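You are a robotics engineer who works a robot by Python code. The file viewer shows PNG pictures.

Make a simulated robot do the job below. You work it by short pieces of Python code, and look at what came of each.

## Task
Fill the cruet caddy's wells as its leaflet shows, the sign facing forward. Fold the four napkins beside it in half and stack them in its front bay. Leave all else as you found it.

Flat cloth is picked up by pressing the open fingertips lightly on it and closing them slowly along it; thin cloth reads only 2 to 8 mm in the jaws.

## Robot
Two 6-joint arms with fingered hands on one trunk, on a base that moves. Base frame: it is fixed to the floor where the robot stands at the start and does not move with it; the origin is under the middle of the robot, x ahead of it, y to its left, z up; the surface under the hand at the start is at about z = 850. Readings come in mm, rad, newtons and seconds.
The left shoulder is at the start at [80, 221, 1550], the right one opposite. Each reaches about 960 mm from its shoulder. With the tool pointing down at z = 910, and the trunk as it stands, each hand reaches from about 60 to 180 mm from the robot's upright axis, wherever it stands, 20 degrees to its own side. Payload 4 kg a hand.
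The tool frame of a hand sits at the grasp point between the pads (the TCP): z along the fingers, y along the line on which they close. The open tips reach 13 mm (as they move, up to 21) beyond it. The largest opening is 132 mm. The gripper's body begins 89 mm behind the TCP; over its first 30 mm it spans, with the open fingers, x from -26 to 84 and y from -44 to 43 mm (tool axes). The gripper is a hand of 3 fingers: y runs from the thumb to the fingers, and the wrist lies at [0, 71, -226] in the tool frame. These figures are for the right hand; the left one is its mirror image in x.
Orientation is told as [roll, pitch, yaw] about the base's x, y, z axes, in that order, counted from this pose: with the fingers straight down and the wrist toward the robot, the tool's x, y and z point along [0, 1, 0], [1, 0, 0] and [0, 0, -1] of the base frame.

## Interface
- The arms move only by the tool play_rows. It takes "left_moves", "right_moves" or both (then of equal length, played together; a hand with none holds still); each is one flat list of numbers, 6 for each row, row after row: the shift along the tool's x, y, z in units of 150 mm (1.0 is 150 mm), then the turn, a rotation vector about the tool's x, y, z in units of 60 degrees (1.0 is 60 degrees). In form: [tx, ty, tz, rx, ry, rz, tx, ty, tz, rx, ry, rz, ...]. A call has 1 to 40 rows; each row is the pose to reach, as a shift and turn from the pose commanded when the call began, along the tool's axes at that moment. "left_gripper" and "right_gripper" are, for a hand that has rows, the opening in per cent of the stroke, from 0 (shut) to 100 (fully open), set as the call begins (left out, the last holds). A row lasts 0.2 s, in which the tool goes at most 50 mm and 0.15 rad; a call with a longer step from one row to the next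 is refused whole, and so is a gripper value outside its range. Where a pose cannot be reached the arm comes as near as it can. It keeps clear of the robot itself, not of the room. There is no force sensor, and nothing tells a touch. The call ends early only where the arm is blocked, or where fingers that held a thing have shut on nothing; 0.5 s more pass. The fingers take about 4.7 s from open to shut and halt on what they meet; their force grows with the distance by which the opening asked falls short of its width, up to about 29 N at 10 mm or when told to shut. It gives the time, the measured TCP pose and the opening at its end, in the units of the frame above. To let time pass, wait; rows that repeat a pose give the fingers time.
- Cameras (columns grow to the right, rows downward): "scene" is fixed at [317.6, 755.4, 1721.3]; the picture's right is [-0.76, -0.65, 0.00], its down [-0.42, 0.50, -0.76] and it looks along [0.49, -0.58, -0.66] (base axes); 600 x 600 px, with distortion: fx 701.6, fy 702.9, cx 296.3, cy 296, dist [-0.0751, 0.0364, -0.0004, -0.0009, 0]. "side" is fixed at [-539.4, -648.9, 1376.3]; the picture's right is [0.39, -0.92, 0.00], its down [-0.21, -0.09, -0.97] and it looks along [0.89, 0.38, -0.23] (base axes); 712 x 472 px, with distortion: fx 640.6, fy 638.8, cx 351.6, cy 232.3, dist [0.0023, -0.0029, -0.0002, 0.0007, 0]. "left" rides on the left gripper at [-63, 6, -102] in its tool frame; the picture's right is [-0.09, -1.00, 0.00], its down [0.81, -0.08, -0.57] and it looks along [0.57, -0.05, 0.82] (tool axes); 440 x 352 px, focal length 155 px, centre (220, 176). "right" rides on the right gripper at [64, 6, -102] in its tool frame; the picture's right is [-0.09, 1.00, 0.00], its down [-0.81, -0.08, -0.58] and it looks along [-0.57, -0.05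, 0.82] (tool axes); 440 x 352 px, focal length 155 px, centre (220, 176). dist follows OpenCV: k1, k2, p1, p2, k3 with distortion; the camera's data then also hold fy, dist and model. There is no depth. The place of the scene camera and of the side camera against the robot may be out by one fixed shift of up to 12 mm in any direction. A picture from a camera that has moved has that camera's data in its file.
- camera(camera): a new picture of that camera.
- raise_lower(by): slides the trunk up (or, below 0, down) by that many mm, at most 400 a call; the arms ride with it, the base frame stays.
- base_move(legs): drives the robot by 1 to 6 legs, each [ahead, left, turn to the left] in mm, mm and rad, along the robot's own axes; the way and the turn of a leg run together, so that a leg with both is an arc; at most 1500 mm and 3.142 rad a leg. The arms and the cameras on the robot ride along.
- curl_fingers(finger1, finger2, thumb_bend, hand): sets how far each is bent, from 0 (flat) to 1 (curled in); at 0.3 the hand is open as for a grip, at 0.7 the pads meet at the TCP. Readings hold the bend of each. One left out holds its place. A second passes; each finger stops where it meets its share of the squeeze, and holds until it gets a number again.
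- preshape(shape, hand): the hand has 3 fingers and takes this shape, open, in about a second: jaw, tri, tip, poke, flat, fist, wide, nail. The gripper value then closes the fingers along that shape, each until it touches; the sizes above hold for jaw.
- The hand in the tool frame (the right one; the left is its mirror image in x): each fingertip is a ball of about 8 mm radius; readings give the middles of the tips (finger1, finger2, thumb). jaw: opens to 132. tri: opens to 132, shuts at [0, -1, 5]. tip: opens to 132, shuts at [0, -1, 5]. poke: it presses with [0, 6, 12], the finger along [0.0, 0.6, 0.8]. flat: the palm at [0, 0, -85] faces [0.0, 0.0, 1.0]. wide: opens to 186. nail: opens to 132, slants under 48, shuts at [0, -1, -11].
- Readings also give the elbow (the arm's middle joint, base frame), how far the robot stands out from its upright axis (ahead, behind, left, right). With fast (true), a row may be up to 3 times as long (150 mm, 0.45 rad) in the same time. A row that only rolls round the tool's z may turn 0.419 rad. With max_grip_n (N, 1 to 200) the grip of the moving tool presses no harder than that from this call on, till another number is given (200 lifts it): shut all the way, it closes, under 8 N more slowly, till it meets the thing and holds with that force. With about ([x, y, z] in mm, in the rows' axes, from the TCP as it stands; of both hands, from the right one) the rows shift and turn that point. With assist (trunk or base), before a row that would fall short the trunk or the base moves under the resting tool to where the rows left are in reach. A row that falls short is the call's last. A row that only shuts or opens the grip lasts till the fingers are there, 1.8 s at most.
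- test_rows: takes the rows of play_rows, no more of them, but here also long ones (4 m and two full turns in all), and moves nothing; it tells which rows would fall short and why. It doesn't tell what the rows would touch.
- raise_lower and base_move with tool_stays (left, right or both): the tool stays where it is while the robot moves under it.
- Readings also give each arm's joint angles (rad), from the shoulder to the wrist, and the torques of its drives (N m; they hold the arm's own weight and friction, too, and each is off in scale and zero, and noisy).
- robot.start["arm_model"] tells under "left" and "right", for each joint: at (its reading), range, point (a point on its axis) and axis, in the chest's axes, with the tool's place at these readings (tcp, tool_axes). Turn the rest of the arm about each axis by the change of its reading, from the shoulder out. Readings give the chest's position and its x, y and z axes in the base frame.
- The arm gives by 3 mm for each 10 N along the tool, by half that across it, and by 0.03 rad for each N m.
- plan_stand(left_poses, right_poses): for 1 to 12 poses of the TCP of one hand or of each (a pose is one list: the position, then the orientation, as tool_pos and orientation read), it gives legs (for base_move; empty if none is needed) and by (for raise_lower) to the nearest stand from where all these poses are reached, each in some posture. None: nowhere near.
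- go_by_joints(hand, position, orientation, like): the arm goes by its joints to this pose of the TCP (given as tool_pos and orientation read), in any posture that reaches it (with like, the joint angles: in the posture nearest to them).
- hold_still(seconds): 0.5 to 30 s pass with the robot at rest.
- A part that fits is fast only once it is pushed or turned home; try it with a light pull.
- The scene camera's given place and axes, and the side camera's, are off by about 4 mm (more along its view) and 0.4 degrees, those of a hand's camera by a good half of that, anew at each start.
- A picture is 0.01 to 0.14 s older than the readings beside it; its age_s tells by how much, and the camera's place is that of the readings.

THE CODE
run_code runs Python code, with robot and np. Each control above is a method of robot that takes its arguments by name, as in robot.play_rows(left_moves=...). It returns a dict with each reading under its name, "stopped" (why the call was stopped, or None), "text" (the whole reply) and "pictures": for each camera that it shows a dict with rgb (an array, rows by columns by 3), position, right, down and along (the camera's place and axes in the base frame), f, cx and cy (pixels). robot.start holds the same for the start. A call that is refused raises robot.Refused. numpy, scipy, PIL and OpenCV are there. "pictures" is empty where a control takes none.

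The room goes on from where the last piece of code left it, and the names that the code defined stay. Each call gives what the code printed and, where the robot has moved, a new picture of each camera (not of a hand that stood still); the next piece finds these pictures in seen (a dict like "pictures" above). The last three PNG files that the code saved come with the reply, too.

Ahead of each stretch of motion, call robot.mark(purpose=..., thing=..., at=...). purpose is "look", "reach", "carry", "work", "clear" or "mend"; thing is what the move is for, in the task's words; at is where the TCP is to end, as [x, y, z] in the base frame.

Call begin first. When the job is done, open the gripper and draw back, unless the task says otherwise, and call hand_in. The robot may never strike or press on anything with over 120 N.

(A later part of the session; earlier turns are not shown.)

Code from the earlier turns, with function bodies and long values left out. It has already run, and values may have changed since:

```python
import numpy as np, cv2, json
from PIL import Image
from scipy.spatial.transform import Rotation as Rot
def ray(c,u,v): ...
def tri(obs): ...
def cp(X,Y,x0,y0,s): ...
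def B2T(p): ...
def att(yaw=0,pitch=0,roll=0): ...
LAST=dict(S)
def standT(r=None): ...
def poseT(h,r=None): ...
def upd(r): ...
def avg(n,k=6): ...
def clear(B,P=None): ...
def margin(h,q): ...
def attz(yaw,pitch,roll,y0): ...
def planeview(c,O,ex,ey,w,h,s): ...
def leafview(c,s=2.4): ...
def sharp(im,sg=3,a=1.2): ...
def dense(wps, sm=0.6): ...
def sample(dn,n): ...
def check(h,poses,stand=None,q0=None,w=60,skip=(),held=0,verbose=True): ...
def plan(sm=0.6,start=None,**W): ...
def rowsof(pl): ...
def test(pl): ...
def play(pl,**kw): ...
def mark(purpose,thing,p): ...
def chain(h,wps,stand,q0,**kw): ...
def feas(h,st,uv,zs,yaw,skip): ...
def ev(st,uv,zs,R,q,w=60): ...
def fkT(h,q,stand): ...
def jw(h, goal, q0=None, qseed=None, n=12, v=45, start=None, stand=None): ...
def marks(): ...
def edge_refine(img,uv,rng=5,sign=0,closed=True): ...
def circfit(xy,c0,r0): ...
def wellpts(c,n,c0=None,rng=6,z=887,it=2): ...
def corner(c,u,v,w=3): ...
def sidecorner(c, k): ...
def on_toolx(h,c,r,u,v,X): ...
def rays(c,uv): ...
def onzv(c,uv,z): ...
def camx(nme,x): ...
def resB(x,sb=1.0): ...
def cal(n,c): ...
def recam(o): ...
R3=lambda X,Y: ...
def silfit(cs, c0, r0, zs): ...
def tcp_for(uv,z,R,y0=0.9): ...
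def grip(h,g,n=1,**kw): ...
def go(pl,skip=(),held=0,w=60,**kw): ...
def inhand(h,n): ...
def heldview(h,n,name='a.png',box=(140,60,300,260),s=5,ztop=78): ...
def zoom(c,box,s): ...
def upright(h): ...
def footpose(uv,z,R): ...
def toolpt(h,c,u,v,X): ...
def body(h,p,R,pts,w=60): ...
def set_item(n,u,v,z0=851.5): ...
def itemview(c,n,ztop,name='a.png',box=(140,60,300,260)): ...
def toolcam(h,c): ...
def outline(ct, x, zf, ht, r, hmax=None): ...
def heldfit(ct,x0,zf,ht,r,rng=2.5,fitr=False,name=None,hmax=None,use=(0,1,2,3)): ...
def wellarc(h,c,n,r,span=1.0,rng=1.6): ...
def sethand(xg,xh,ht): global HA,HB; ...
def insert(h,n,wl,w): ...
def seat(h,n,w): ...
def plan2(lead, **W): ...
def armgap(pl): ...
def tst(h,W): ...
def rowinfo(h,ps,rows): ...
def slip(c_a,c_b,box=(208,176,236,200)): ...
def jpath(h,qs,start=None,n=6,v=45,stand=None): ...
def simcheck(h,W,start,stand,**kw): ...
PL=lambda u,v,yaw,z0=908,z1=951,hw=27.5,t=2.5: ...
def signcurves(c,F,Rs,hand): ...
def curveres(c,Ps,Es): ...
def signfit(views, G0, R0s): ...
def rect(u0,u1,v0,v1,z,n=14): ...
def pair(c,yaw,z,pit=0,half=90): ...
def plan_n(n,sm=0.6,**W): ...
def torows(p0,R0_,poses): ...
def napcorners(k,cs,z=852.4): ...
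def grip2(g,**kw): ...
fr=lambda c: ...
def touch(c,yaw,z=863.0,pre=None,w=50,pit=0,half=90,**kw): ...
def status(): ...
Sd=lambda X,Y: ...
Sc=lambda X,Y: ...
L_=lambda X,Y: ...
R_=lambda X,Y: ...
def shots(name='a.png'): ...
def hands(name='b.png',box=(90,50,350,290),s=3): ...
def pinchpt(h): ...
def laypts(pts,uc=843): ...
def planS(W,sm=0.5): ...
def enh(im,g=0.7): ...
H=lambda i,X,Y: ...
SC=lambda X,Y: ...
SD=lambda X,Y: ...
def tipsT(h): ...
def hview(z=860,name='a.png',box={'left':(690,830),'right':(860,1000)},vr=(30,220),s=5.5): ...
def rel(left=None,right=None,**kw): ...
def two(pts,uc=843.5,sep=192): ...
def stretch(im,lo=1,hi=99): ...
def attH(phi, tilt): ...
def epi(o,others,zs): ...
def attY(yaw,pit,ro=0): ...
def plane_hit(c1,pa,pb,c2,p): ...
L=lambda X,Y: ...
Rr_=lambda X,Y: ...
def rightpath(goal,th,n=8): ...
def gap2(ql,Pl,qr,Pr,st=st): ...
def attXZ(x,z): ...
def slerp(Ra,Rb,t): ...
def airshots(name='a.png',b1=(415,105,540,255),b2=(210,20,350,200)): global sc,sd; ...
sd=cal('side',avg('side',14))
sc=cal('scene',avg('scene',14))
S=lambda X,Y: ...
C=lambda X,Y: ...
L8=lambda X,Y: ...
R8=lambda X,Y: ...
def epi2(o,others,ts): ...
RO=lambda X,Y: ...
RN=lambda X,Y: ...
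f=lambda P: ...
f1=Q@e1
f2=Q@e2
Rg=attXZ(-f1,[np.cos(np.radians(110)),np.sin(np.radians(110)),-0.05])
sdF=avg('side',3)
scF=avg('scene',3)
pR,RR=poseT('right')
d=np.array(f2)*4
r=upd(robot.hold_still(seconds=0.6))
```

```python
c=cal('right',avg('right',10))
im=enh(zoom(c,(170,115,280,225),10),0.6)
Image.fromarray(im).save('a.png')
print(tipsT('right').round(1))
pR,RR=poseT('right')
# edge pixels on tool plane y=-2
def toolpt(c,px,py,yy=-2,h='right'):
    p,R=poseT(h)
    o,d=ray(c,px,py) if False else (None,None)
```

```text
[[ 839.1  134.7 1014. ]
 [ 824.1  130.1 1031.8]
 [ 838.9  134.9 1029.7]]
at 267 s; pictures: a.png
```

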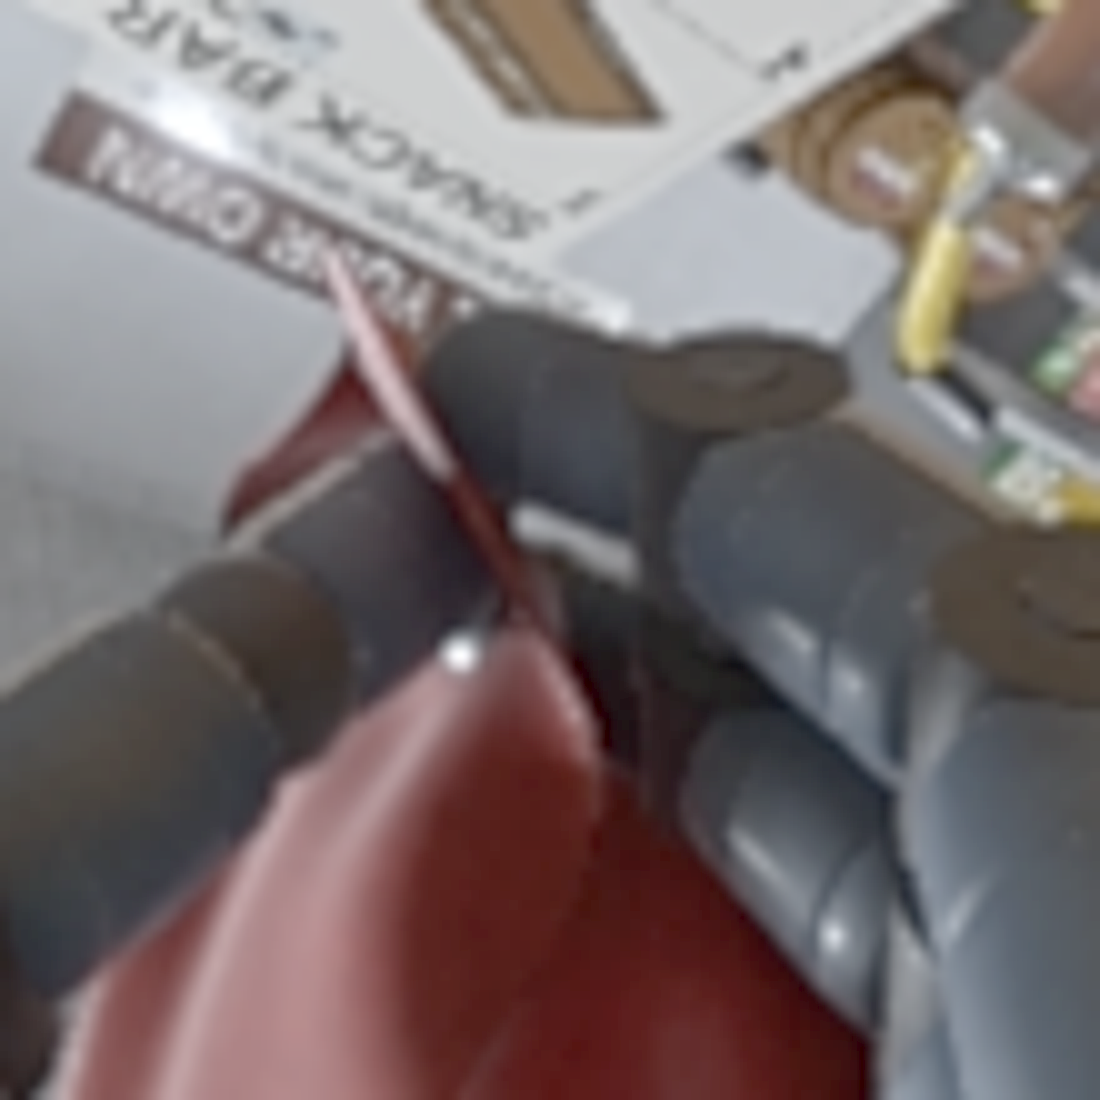

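```python
pL,RL=poseT('left'); pR,RR=poseT('right')
Rt=att(180,0)
print(np.degrees(Rot.from_matrix(RR.T@Rt).magnitude()))
WL=[((797,85,1208),slerp(RL,attH(38,55),0.25),30),((782,92,1185),slerp(RL,attH(38,55),0.6),30),((775,98,1140),attH(38,55),30)]
WR=[((868,128,1072),slerp(RR,Rt,0.3),30),((915,120,1140),slerp(RR,Rt,0.65),30),((928,110,1208),Rt,30)]
pl=plan(sm=0.8,left=WL,right=WR)
for h in pl: check(h,pl[h],w=10)
print(len(pl['left']),armgap(pl),[round(np.linalg.norm(a[0]-b[0])) for a,b in zip(pl['left'],pl['right'])])
for a,b in zip(pl['left'],pl['right']):
    d=a[0]-b[0]; print(a[0].round(),b[0].round(),(b[1].T@d/np.linalg.norm(d)).round(2))
print(robot.test_rows(**rowsof(pl))['text'][:300])
```

```text
91.0068218487753
left {'err': 0.03, 'margin': 0.01, 'leaf': 329.21, 'items': 207.73, 'jump': 0.1} vinegar q [-0.39 -0.34  0.    2.35 -0.38 -1.2  -1.86] elbow [ 589. -337. 1213.]
right {'err': 0.03, 'margin': 0.15, 'leaf': 249.65, 'items': 125.59, 'jump': 0.45} pepper q [-0.44  0.08  0.    2.3  -0.27 -1.73 -2.85] elbow [1037. -198. 1209.]
15 47 [195, 188, 177, 167, 157, 147, 140, 137, 138, 140, 143, 150, 159, 165, 168]
[ 806.   82. 1214.] [ 837.  128. 1028.] [-0.87 -0.44 -0.24]
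[ 805.   82. 1214.] [ 843.  128. 1036.] [-0.87 -0.4  -0.29]
[ 803.   83. 1212.] [ 851.  128. 1048.] [-0.87 -0.34 -0.37]
[ 800.   84. 1209.] [ 860.  128. 1060.] [-0.87 -0.25 -0.42]
[ 797.   85. 1206.] [ 869.  127. 1073.] [-0.88 -0.15 -0.44]
[ 793.   87. 1200.] [ 879.  126. 1088.] [-0.91 -0.03 -0.42]
[ 789.   89. 1194.] [ 890.  124. 1103.] [-0.93  0.08 -0.35]
[ 785.   91. 1187.] [ 900.  123. 1118.] [-0.95  0.18 -0.25]
[ 782.   93. 1178.] [ 910.  121. 1134.] [-0.96  0.25 -0.11]
[ 780.   94. 1168.] [ 916.  119. 1149.] [-0.96  0.28  0.04]
[ 778.   95. 1159.] [ 920.  116. 1165.] [-0.95  0.27  0.17]
[ 777.   97. 1151.] [ 923.  114. 1180.] [-0.93  0.22  0.29]
[ 776.   97. 1145.] [ 925.  112. 1195.] [-0.92  0.15  0.36]
[ 775.   98. 1142.] [ 927.  111. 1205.] [-0.91  0.09  0.39]
[ 775.   98. 1140.] [ 928.  110. 1208.] [-0.91  0.07  0.41]
every row is in reach
left fingertips at the last pose, as now bent (base frame): [[1155.0, -256.0, 1128.0], [1174.0, -249.0, 1142.0], [1160.0, -244.0, 1136.0]]
right fingertips at the last pose, as now bent (base frame): [[1323.0, -282.0, 1201.0], [1299.0, -276.0, 1202.0], [1313.0, -270.0, 1203.0]]
at 267 s; pictures: scene, side
```

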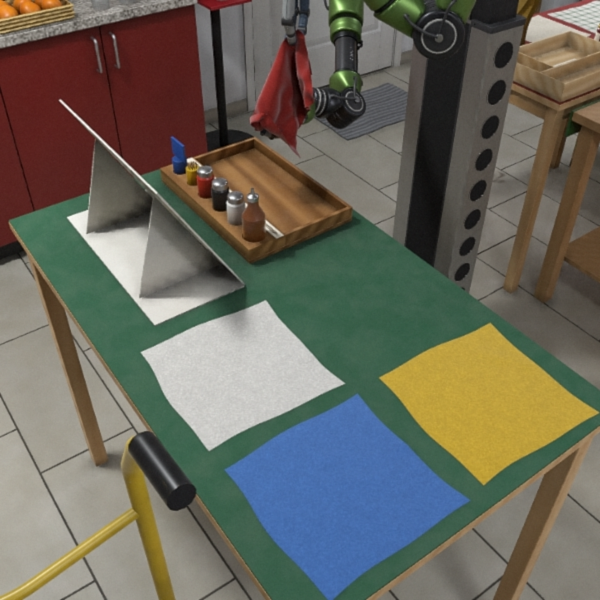

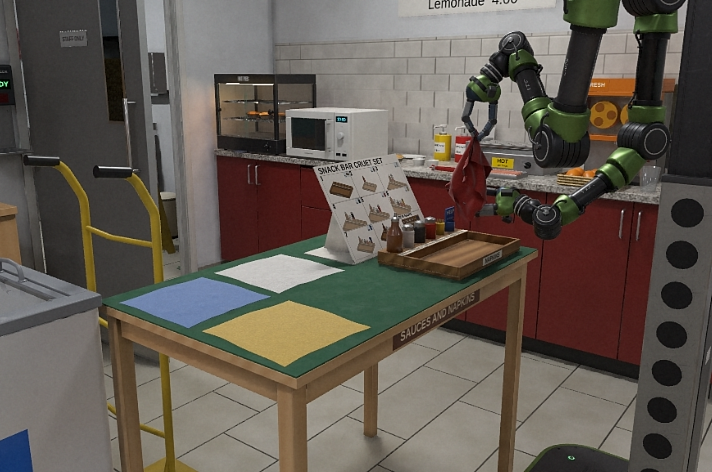

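```python
dn={h:dense([(*poseT(h),0)]+[(np.array(w[0],float),w[1],w[2]) for w in ws],0.8) for h,ws in (('left',WL),('right',WR))}
pl={h:sample(d,19) for h,d in dn.items()}
mark('mend','red napkin',(928,110,1208))
r=go(pl,w=10)
print(r['stopped'],poseT('left')[0],poseT('right')[0],r['right_fingertips'],r['left_fingertips'])
airshots('a.png',(405,95,540,245),(210,0,360,180)); hc=hands('b.png')
```

```text
left {'err': 0.04, 'margin': 0.01, 'leaf': 329.21, 'items': 207.73, 'jump': 0.08} vinegar q [-0.39 -0.34  0.    2.35 -0.38 -1.2  -1.86] elbow [ 589. -337. 1213.]
right {'err': 0.04, 'margin': 0.15, 'leaf': 249.07, 'items': 124.93, 'jump': 0.36} pepper q [-0.44  0.08  0.    2.3  -0.27 -1.73 -2.85] elbow [1037. -198. 1209.]
left 19 rows; at [ 774.6   97.2 1140.4] err [-0.4 -0.8  0.4] rot [ 0.25 -0.04  0.26] w 0.0
right 19 rows; at [ 928.2  109.7 1207.7] err [ 0.2 -0.3 -0.3] rot [ 0.12  0.52 -0.24] w 0.0
None [ 774.62   97.23 1140.4 ] [ 928.25  109.67 1207.7 ] [[12.7, 1.1, 4.9], [-11.6, 3.2, 5.4], [0.6, -5.8, 4.0]] [[-11.8, 4.6, 6.8], [11.6, 4.7, 5.2], [0.2, -5.4, 5.1]]
at 273 s; pictures: scene, right, left, side, a.png, b.png
```

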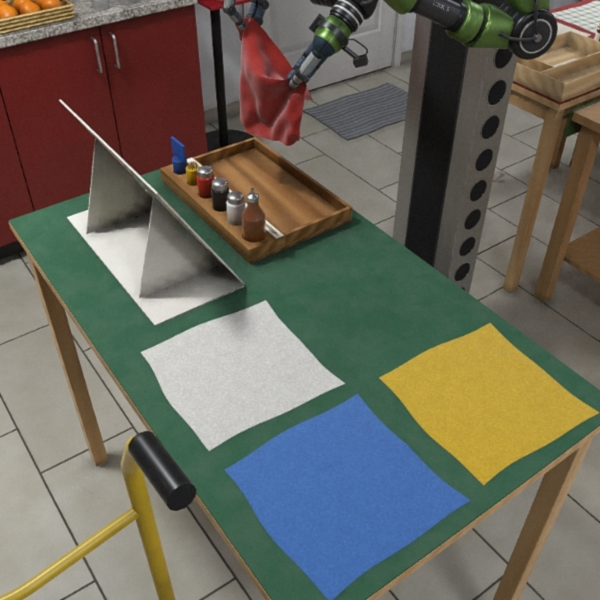

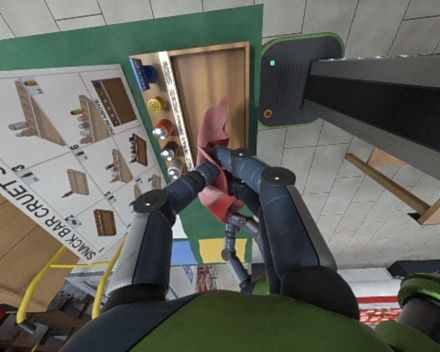

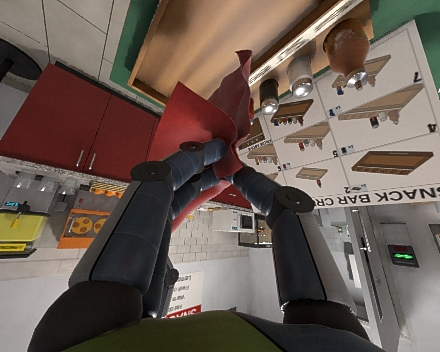

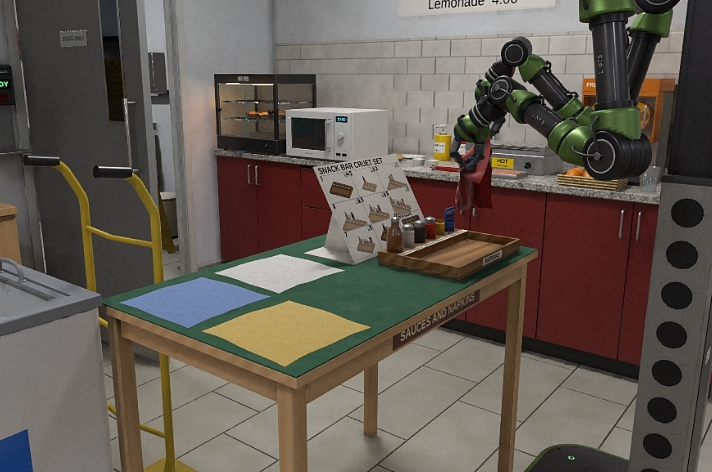

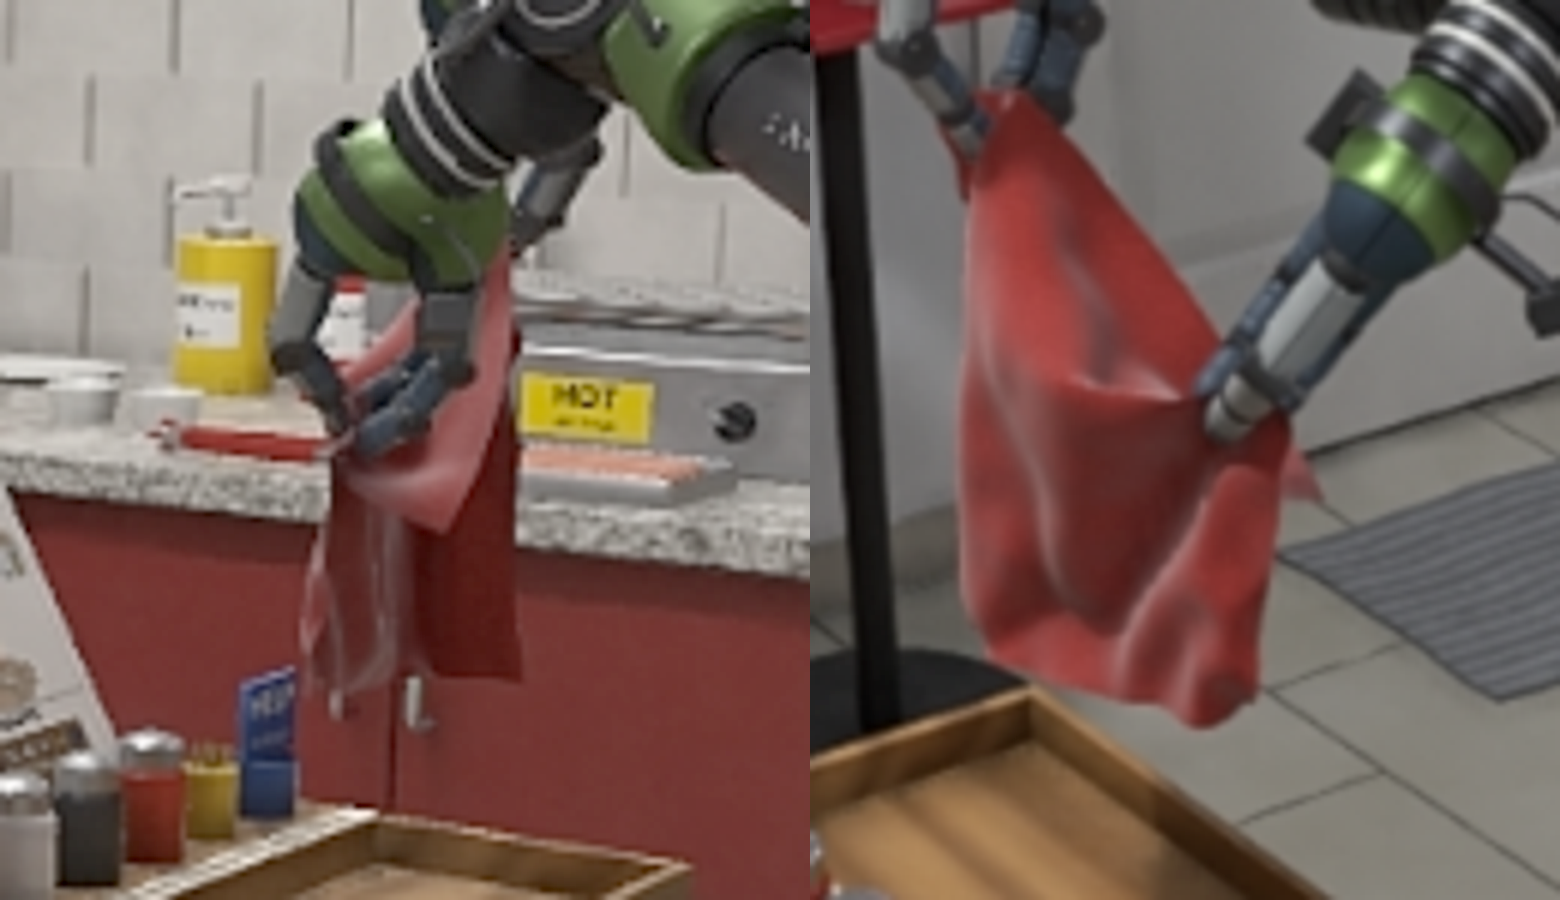

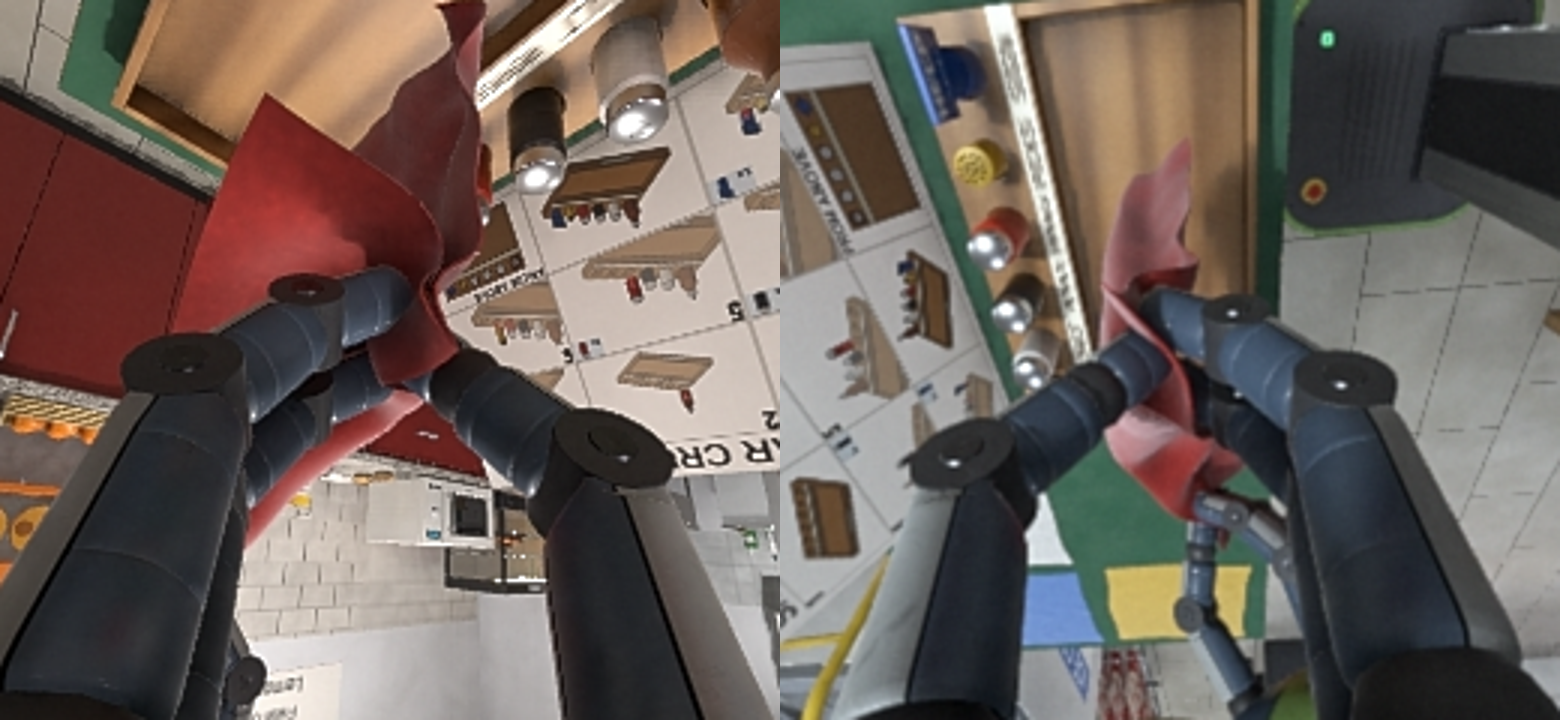

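```python
pL,RL=poseT('left')
WL=[((779,98,1134),RL,3),((772,80,1085),attH(35,42),28),((790,65,1015),attH(32,22),28)]
pl=plan(sm=0.6,left=WL)
print(armgap(pl))
mark('mend','red napkin',(790,65,1015))
r=go(pl,w=45,left_gripper=32)
r=upd(robot.hold_still(seconds=1.0))
print(r['stopped'],poseT('left')[0],poseT('right')[0],r['right_fingertips'],r['left_fingertips'])
airshots('a.png',(405,115,540,265),(210,0,360,180)); hc=hands('b.png')
```

```text
105
left {'err': 112.06, 'margin': 0.0, 'leaf': 283.27, 'items': 159.84, 'jump': 0.85} salt q [-0.09 -0.54  0.    1.8   1.64 -0.17 -3.  ] elbow [ 608. -416. 1238.]
Traceback (most recent call last):
  File "code159", line 6, in <module>
    r=go(pl,w=45,left_gripper=32)
  File "code28", line 10, in go
    if 'every row is in reach' not in r['text']: raise RuntimeError(r['text'][:600])
                                                 ^^^^^^^^^^^^^^^^^^^^^^^^^^^^^^^^^^^
RuntimeError: left hand would fall short: row 8, 9 (row 8: the arm can't take that pose from this posture; short by 6.0 mm and 0.035 rad; another posture of the arm reaches the last pose; with assist the robot looks for a place from which the rows are in reach)
left fingertips at the last pose, as now bent (base frame): [[1169.0, -288.0, 1001.0], [1177.0, -287.0, 1024.0], [1169.0, -279.0, 1013.0]]
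at 273 s; pictures: scene, side
```

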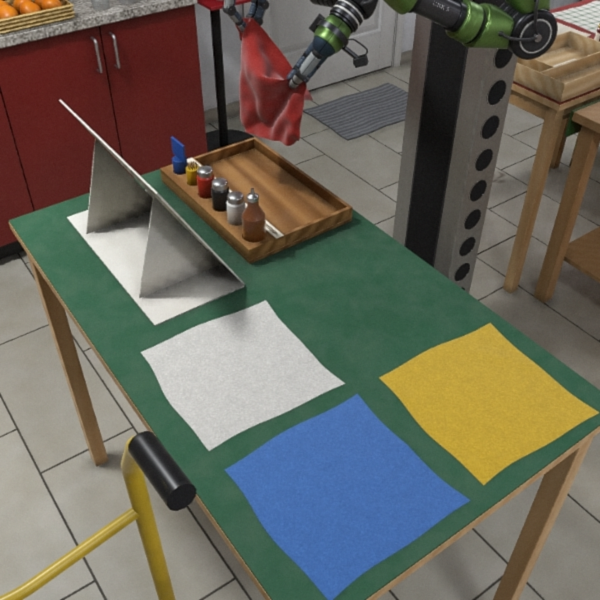

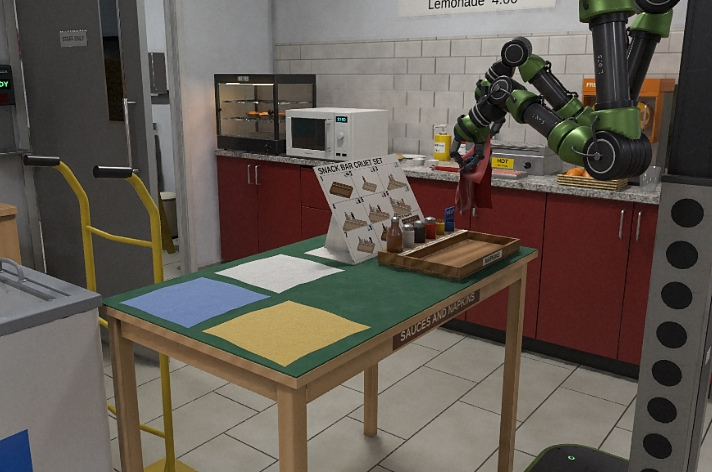

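```python
am=robot.start['arm_model']['left']
print([ (j['range']) for j in am['joints']] if isinstance(am,dict) and 'joints' in am else am)
for tgt in [(795,65,1015),(865,105,995)]:
  print(tgt)
  for phi in [0,15,30,45,60,75]:
    row=[]
    for tilt in [5,20,35,50]:
        pl=plan(sm=0.6,left=[(tgt,attH(phi,tilt),20)])
        q,w=check('left',pl['left'],verbose=False)
        row.append('%s e%.0f m%.2f j%.2f'%(q[4:].round(1),w['err'],w['margin'],w['jump']))
    print(phi,' | '.join(row))
```

```text
{'at': [0.00017, 0.64019, 0.0, 0.98995, 0.00052, -1.82492, -0.0007], 'range': [[-1.8675, 1.8675], [-1.15192, 2.16421], [0.0, 0.0], [0.03491, 2.56563], [-2.86234, 2.86234], [-2.00713, 2.00713], [-3.00197, 3.00197]], 'point': [[73.7, 220.7, 104.0], [74.1, 220.7, 0.4], [141.6, 220.8, -89.5], [329.6, 220.8, -276.6], [441.2, 220.8, -307.6], [673.3, 220.9, -292.9], [660.0, 220.8, -361.7]], 'axis': [[-0.0038, -0.0001, 1.0], [0.0002, -1.0, -0.0001], [0.0, 0.0, 0.0], [0.0002, -1.0, -0.0001], [-0.998, -0.0002, -0.0631], [0.0001, -1.0, 0.0004], [0.1899, 0.0004, 0.9818]], 'slides': [False, False, False, False, False, False, False], 'tcp': [721.0, 220.7, -524.5], 'tool_axes': [[0.0005, 1.0, -0.0005], [0.8742, -0.0002, 0.4856], [0.4856, -0.0007, -0.8742]]}
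(795, 65, 1015)
0 [ 1.7 -1.1 -3. ] e139 m0.00 j0.25 | [ 1.4 -1.  -3. ] e105 m0.00 j0.23 | [ 1.  -0.9 -3. ] e61 m0.00 j0.20 | [ 0.6 -0.8 -3. ] e0 m0.00 j0.17
15 [ 1.9 -0.9 -3. ] e164 m0.00 j0.35 | [ 1.5 -0.7 -3. ] e105 m0.00 j0.35 | [ 0.9 -0.5 -3. ] e0 m0.00 j0.26 | [ 0.2 -0.7 -2.5] e0 m0.23 j0.12
30 [ 2.3 -0.7 -3. ] e232 m0.00 j0.81 | [ 1.8 -0.3 -3. ] e140 m0.00 j1.01 | [-0.1 -0.3 -1.9] e0 m0.23 j0.13 | [-0.4 -0.7 -1.8] e0 m0.23 j0.08
45 [-2.3 -0.6  0.8] e0 m0.22 j0.50 | [-1.7 -0.5  0. ] e0 m0.22 j0.41 | [-1.  -0.6 -0.8] e0 m0.23 j0.19 | [-0.8 -0.9 -1.2] e0 m0.23 j0.10
60 [-1.7 -1.1  0.4] e0 m0.22 j0.27 | [-1.4 -1.1 -0. ] e0 m0.22 j0.27 | [-1.1 -1.1 -0.5] e0 m0.23 j0.21 | [-0.9 -1.3 -0.9] e0 m0.23 j0.14
75 [-1.5 -1.5  0.4] e0 m0.22 j0.24 | [-1.3 -1.5  0. ] e0 m0.22 j0.22 | [-1.1 -1.5 -0.3] e0 m0.22 j0.20 | [-0.9 -1.6 -0.7] e0 m0.23 j0.18
(865, 105, 995)
0 [ 1.9 -0.9 -3. ] e175 m0.00 j0.27 | [ 1.5 -0.7 -3. ] e110 m0.00 j0.24 | [ 1.  -0.6 -3. ] e28 m0.00 j0.20 | [ 0.4 -0.7 -2.8] e0 m0.23 j0.13
15 [ 2.2 -0.7 -3. ] e223 m0.00 j0.52 | [ 1.6 -0.4 -3. ] e114 m0.00 j0.47 | [ 0.5 -0.4 -2.6] e0 m0.23 j0.17 | [-0.1 -0.6 -2.1] e0 m0.23 j0.07
30 [-2.9 -0.4  1.4] e29 m0.00 j1.54 | [-2.  -0.1  0.2] e0 m0.23 j0.72 | [-0.7 -0.4 -1.3] e0 m0.23 j0.09 | [-0.6 -0.8 -1.5] e0 m0.23 j0.06
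45 [-2.1 -0.7  0.6] e0 m0.23 j0.38 | [-1.6 -0.6 -0. ] e0 m0.23 j0.27 | [-1.1 -0.8 -0.7] e0 m0.23 j0.15 | [-0.8 -1.  -1.1] e0 m0.23 j0.08
60 [-1.7 -1.2  0.4] e0 m0.23 j0.25 | [-1.4 -1.1 -0. ] e0 m0.23 j0.22 | [-1.1 -1.2 -0.5] e0 m0.23 j0.16 | [-0.9 -1.3 -0.8] e0 m0.23 j0.12
75 [-1.5 -1.5  0.4] e0 m0.23 j0.23 | [-1.3 -1.5  0. ] e0 m0.23 j0.22 | [-1.1 -1.5 -0.3] e0 m0.23 j0.19 | [-0.9 -1.6 -0.7] e0 m0.23 j0.16
at 273 s; pictures: none, as the robot has not moved
```

```python
pL,RL=poseT('left')
WL=[((779,98,1134),RL,3),((775,75,1088),attH(43,45),28),((795,50,1025),attH(48,30),28)]
pl=plan(sm=0.6,left=WL)
print(armgap(pl))
mark('mend','red napkin',(795,50,1025))
r=go(pl,w=45,left_gripper=32)
r=upd(robot.hold_still(seconds=1.0))
print(r['stopped'],poseT('left')[0],poseT('right')[0],r['right_fingertips'],r['left_fingertips'])
airshots('a.png',(405,115,540,265),(210,0,360,180)); hc=hands('b.png')
```

```text
105
left {'err': 0.04, 'margin': 0.22, 'leaf': 305.36, 'items': 183.63, 'jump': 0.36} vinegar q [-0.68 -0.6   0.    1.95 -1.21 -0.71 -0.48] elbow [ 509. -394. 1248.]
left 9 rows; at [ 794.5   50.2 1024.4] err [-0.5  0.2 -0.6] rot [ 0.   -0.15  0.  ] w 43.0
None [ 794.45   50.49 1024.7 ] [ 927.93  110.1  1207.6 ] [[12.7, 1.1, 4.9], [-11.9, 1.7, 5.9], [0.6, -5.8, 4.0]] [[-12.1, 29.4, 3.9], [12.1, 29.4, 4.7], [0.0, -29.9, 3.8]]
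at 284 s; pictures: scene, left, side, a.png, b.png
```

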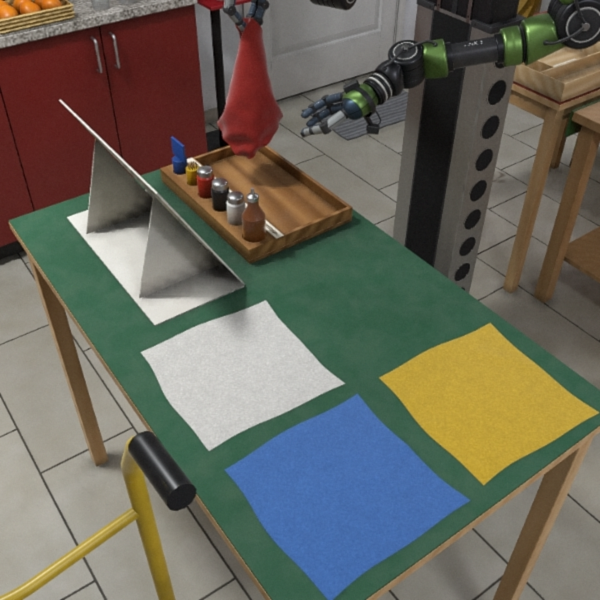

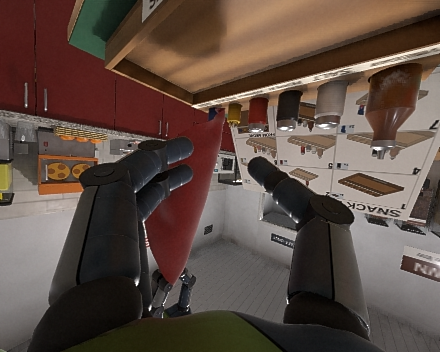

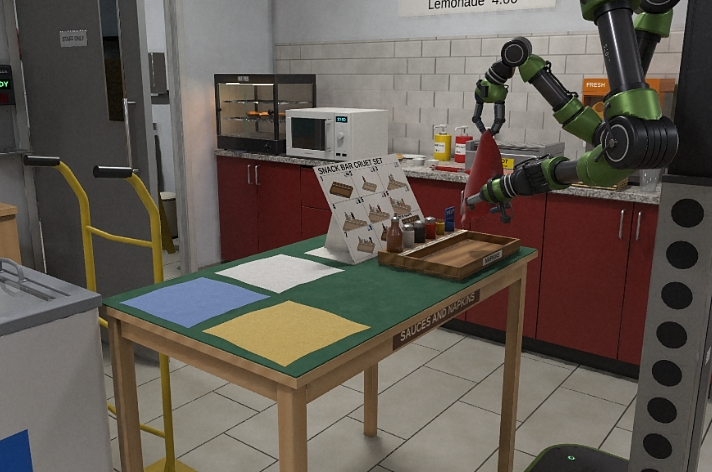

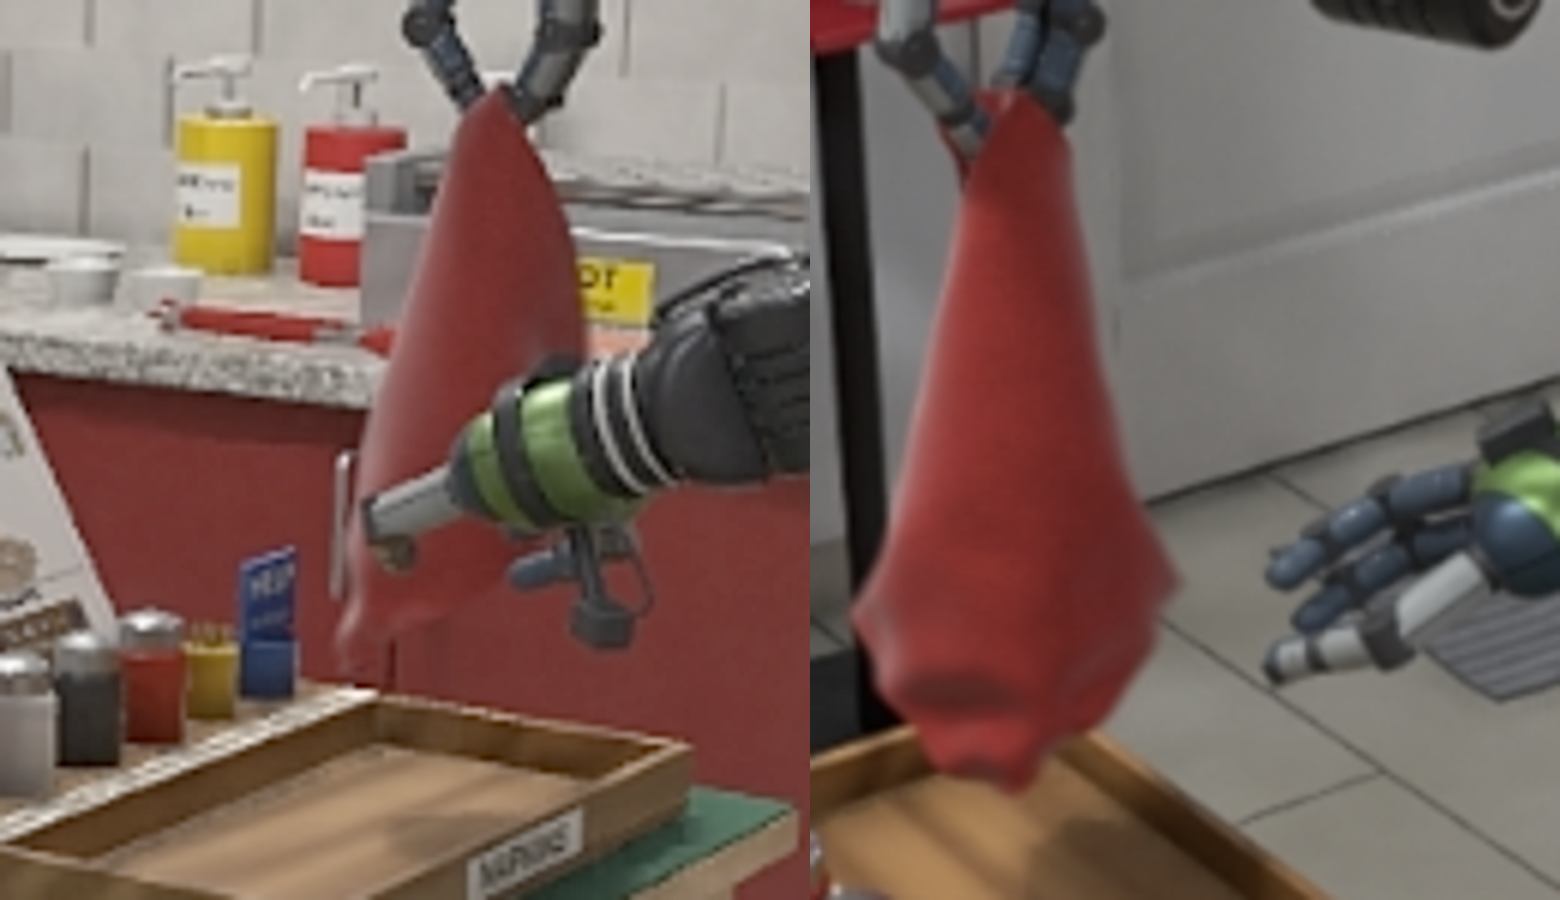

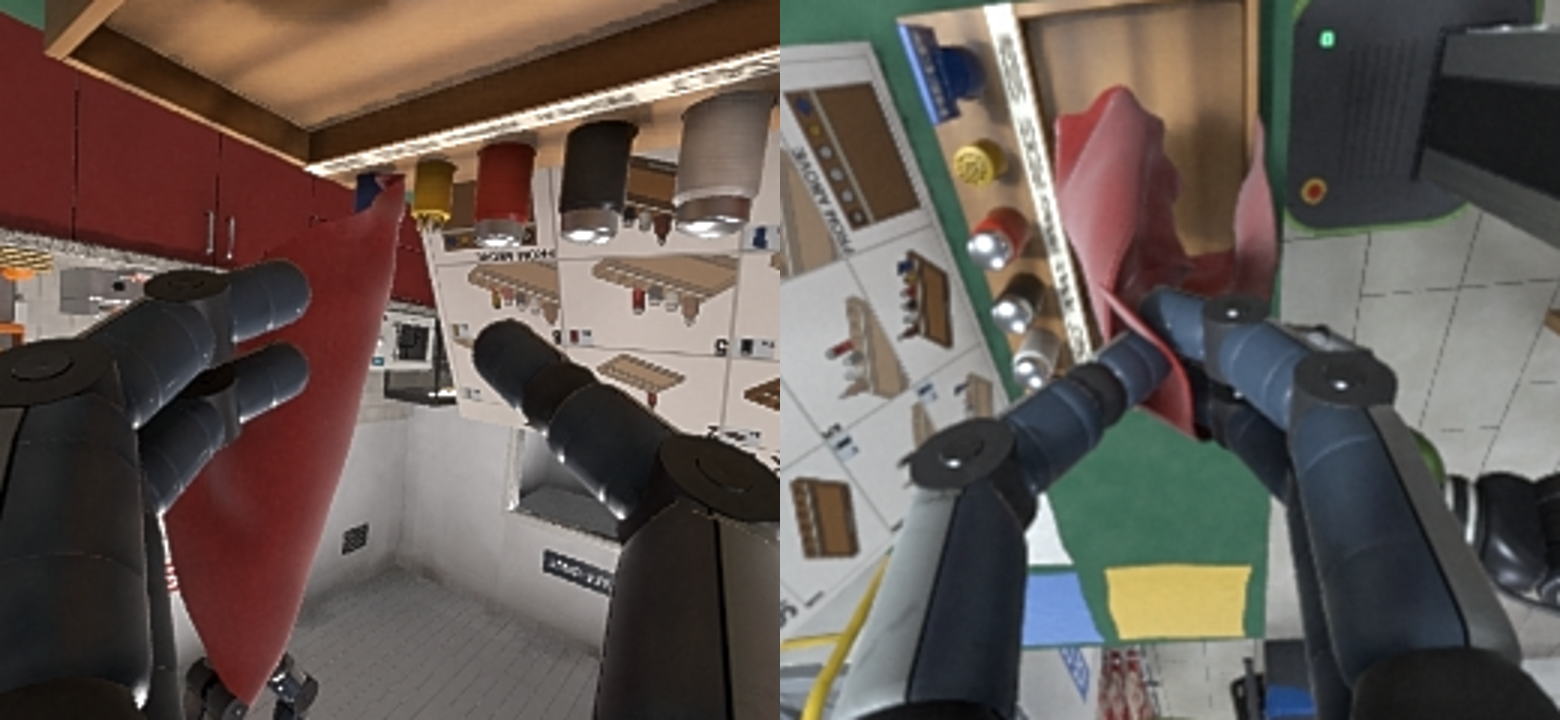

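```python
cR=cal('right',avg('right',8)); cL=cal('left',avg('left',8))
Image.fromarray(np.hstack([enh(zoom(cR,(170,65,280,205),7),0.7),enh(zoom(cL,(125,95,235,235),7),0.6)])).save('a.png')
Pp,e=tri([(sc,*cp(1182-810,578,210,0,5)),(hc[1],*cp(478,115,90,50,3))]); print(B2T(Pp),e)
Sp,e=tri([(sc,*cp(853-810,612,210,0,5)),(hc[1],*cp(280,117,90,50,3))]); print(B2T(Sp),e)
Sp,e=tri([(sc,*cp(853-810,612,210,0,5)),(hc[1],*cp(335,87,90,50,3))]); print(B2T(Sp),e)
Qp,e=tri([(sc,*cp(1015-810,793,210,0,5)),(hc[0],*cp(400,177,90,50,3)),(sd,*cp(345,672,405,115,6))]); print(B2T(Qp),e)
epi2((hc[1],*cp(478,115,90,50,3)),[(sc,210,0,5),(sd,405,115,6),(cL,125,95,7)],range(280,380,15))
```

```text
[946.87  31.1  972.15] [20.6, 20.6]
[969.19 170.41 992.32] [1.7, 1.7]
[986.68 146.9  977.74] [10.6, 10.6]
[874.74 147.62 938.61] [1.5, 2.5, 2.2]
   280 [ 965.2   59.7 1038.4] [[251.0, 455.0], [611.0, 465.0], [80.0, 506.0]]
   295 [ 963.4   57.4 1023.7] [[258.0, 486.0], [612.0, 496.0], [74.0, 437.0]]
   310 [ 961.6   55.1 1009. ] [[265.0, 516.0], [613.0, 527.0], [69.0, 365.0]]
   325 [959.8  52.8 994.3] [[273.0, 546.0], [614.0, 558.0], [64.0, 290.0]]
   340 [958.   50.5 979.6] [[280.0, 576.0], [615.0, 588.0], [58.0, 213.0]]
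   355 [956.2  48.3 964.9] [[287.0, 606.0], [616.0, 619.0], [52.0, 133.0]]
   370 [954.4  46.  950.1] [[294.0, 635.0], [617.0, 650.0], [46.0, 49.0]]
at 284 s; pictures: a.png
```

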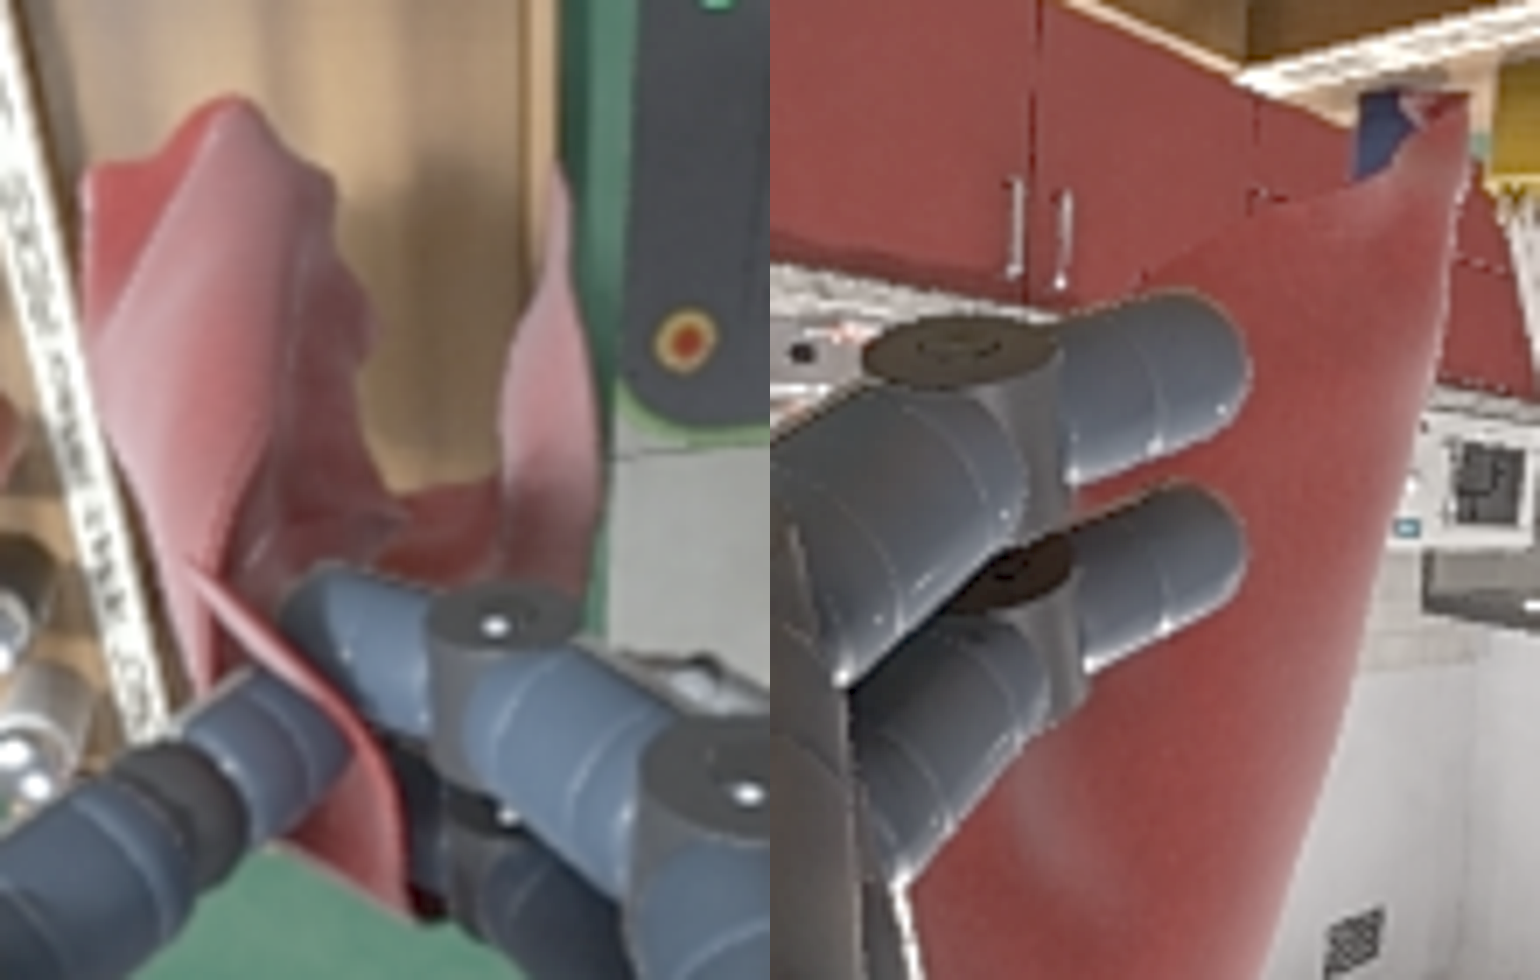

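```python
WR=[((928,113,1208),att(125,0),30),((928,116,1208),att(70,0),30)]
WL=[((832,34,1018),attH(68,18),10)]
pl=plan(sm=0.8,left=WL,right=WR)
print(len(pl['left']),armgap(pl))
mark('mend','red napkin',(832,34,1018))
r=go(pl,w=45)
r=upd(robot.hold_still(seconds=1.0))
print(r['stopped'],poseT('left')[0],poseT('right')[0],r['right_fingertips'],r['left_fingertips'])
airshots('a.png',(405,115,540,265),(210,0,360,180)); hc=hands('b.png')
```

```text
17 127
left {'err': 0.01, 'margin': 0.48, 'leaf': 304.96, 'items': 183.34, 'jump': 0.07} salt q [-1.24 -0.41  0.    1.69 -1.33 -1.52  0.08] elbow [ 516. -291. 1220.]
right {'err': 199.06, 'margin': 0.0, 'leaf': 330.7, 'items': 263.79, 'jump': 0.09} sign q [-0.56  0.42  0.    1.92 -1.12 -2.01 -1.63] elbow [ 968. -100. 1254.]
Traceback (most recent call last):
  File "code163", line 6, in <module>
    r=go(pl,w=45)
  File "code28", line 10, in go
    if 'every row is in reach' not in r['text']: raise RuntimeError(r['text'][:600])
                                                 ^^^^^^^^^^^^^^^^^^^^^^^^^^^^^^^^^^^
RuntimeError: right hand would fall short: row 8, 9, 10, 11, 12, 13, 14, 15, 16, 17 (row 8: joint 5 at its end (1 is at the shoulder); short by 1.0 mm and 0.105 rad; no clear posture reaches the last pose from here; it does with the base 0.0 mm ahead and 450.0 to the left; with assist the robot looks for a place from which the rows are in reach)
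left fingertips at the last pose, as now bent (base frame): [[1223.0, -342.0, 1005.0], [1228.0, -336.0, 1027.0], [1178.0, -305.0, 1017.0]]
right fingertips at the last pose, as now bent (base frame): [[1306.0, -279.0, 1203.0], [1318.0, -259.0, 1202.0], [1318.0, -273
at 284 s; pictures: scene, side
```

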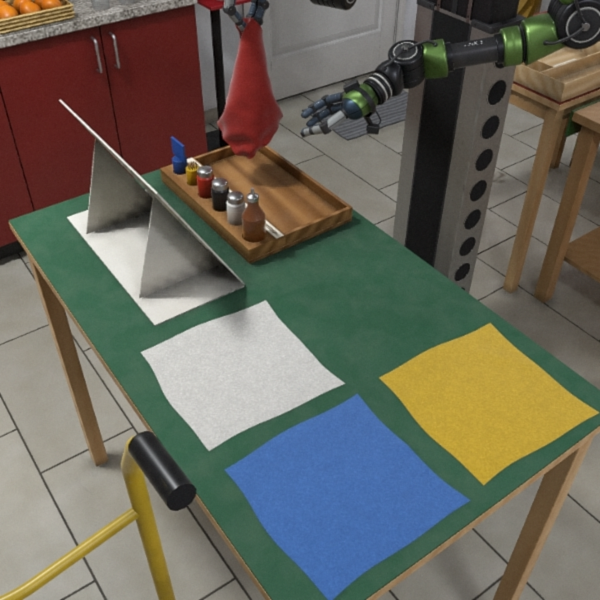

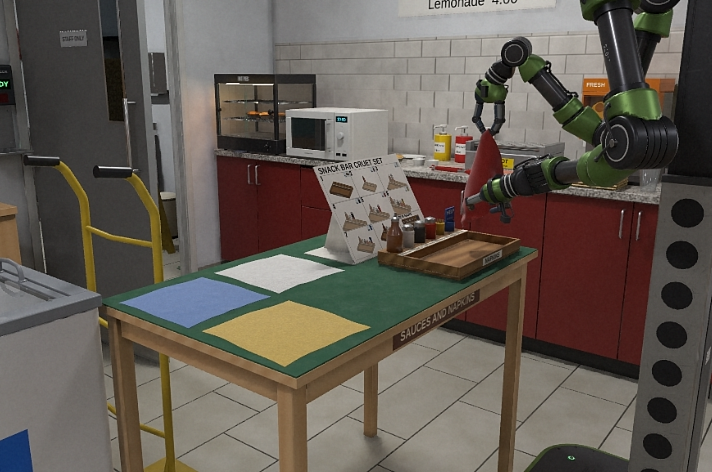

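```python
for z in [1208,1180]:
 for (u,v) in [(928,115),(928,90),(970,110)]:
  for yaw in [110,95,80,65]:
    row=[]
    for pit,rol in [(0,0),(15,0),(30,0),(15,15),(15,-15),(0,-25),(0,25)]:
        pl=plan(sm=0.6,right=[((u,v,z),att(yaw,pit,rol),20)])
        q,w=check('right',pl['right'],verbose=False)
        row.append('%5.2f%s'%(q[5],'*' if w['err']>1 else ' '))
    print(z,u,v,yaw,' | '.join(row))
print(att(180,20)[:,2],att(180,0,20)[:,2])
```

```text
1208 928 115 110 -2.01* | -2.01* | -1.89  | -2.01* | -2.01* | -2.01* | -2.01*
1208 928 115 95 -2.01* | -2.01* | -2.01* | -2.01* | -2.01* | -2.01* | -2.01*
1208 928 115 80 -2.01* | -2.01* | -2.01* | -2.01* | -2.01* | -2.01* | -2.01*
1208 928 115 65 -2.01* | -2.01* | -2.01* | -2.01* | -2.01* | -2.01* | -2.01*
1208 928 90 110 -2.01* | -2.01* | -1.93  | -2.01* | -2.01* | -2.01* | -2.01*
1208 928 90 95 -2.01* | -2.01* | -2.01* | -2.01* | -2.01* | -2.01* | -2.01*
1208 928 90 80 -2.01* | -2.01* | -2.01* | -2.01* | -2.01* | -2.01* | -2.01*
1208 928 90 65 -2.01* | -2.01* | -2.01* | -2.01* | -2.01* | -2.01* | -2.01*
1208 970 110 110 -2.01* | -2.01* | -1.82  | -2.00  | -2.01* | -2.01* | -2.01*
1208 970 110 95 -2.01* | -2.01* | -2.00  | -2.01* | -2.01* | -2.01* | -2.01*
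1208 970 110 80 -2.01* | -2.01* | -2.01* | -2.01* | -2.01* | -2.01* | -2.01*
1208 970 110 65 -2.01* | -2.01* | -2.01* | -2.01* | -2.01* | -2.01* | -2.01*
1180 928 115 110 -2.01* | -2.01* | -1.84  | -2.01* | -1.98  | -2.01* | -2.01*
1180 928 115 95 -2.01* | -2.01* | -2.01  | -2.01* | -2.01* | -2.01* | -2.01*
1180 928 115 80 -2.01* | -2.01* | -2.01* | -2.01* | -2.01* | -2.01* | -2.01*
1180 928 115 65 -2.01* | -2.01* | -2.01* | -2.01* | -2.01* | -2.01* | -2.01*
1180 928 90 110 -2.01* | -2.01* | -1.88  | -2.01* | -2.00  | -2.01* | -2.01*
1180 928 90 95 -2.01* | -2.01* | -2.01* | -2.01* | -2.01* | -2.01* | -2.01*
1180 928 90 80 -2.01* | -2.01* | -2.01* | -2.01* | -2.01* | -2.01* | -2.01*
1180 928 90 65 -2.01* | -2.01* | -2.01* | -2.01* | -2.01* | -2.01* | -2.01*
1180 970 110 110 -2.01* | -1.96  | -1.77  | -1.97  | -1.93  | -2.01* | -2.01*
1180 970 110 95 -2.01* | -2.01* | -1.94  | -2.01* | -2.01* | -2.01* | -2.01*
1180 970 110 80 -2.01* | -2.01* | -2.01* | -2.01* | -2.01* | -2.01* | -2.01*
1180 970 110 65 -2.01* | -2.01* | -2.01* | -2.01* | -2.01* | -2.01* | -2.01*
[ 0.    0.34 -0.94] [ 0.34  0.   -0.94]
at 284 s; pictures: none, as the robot has not moved
```

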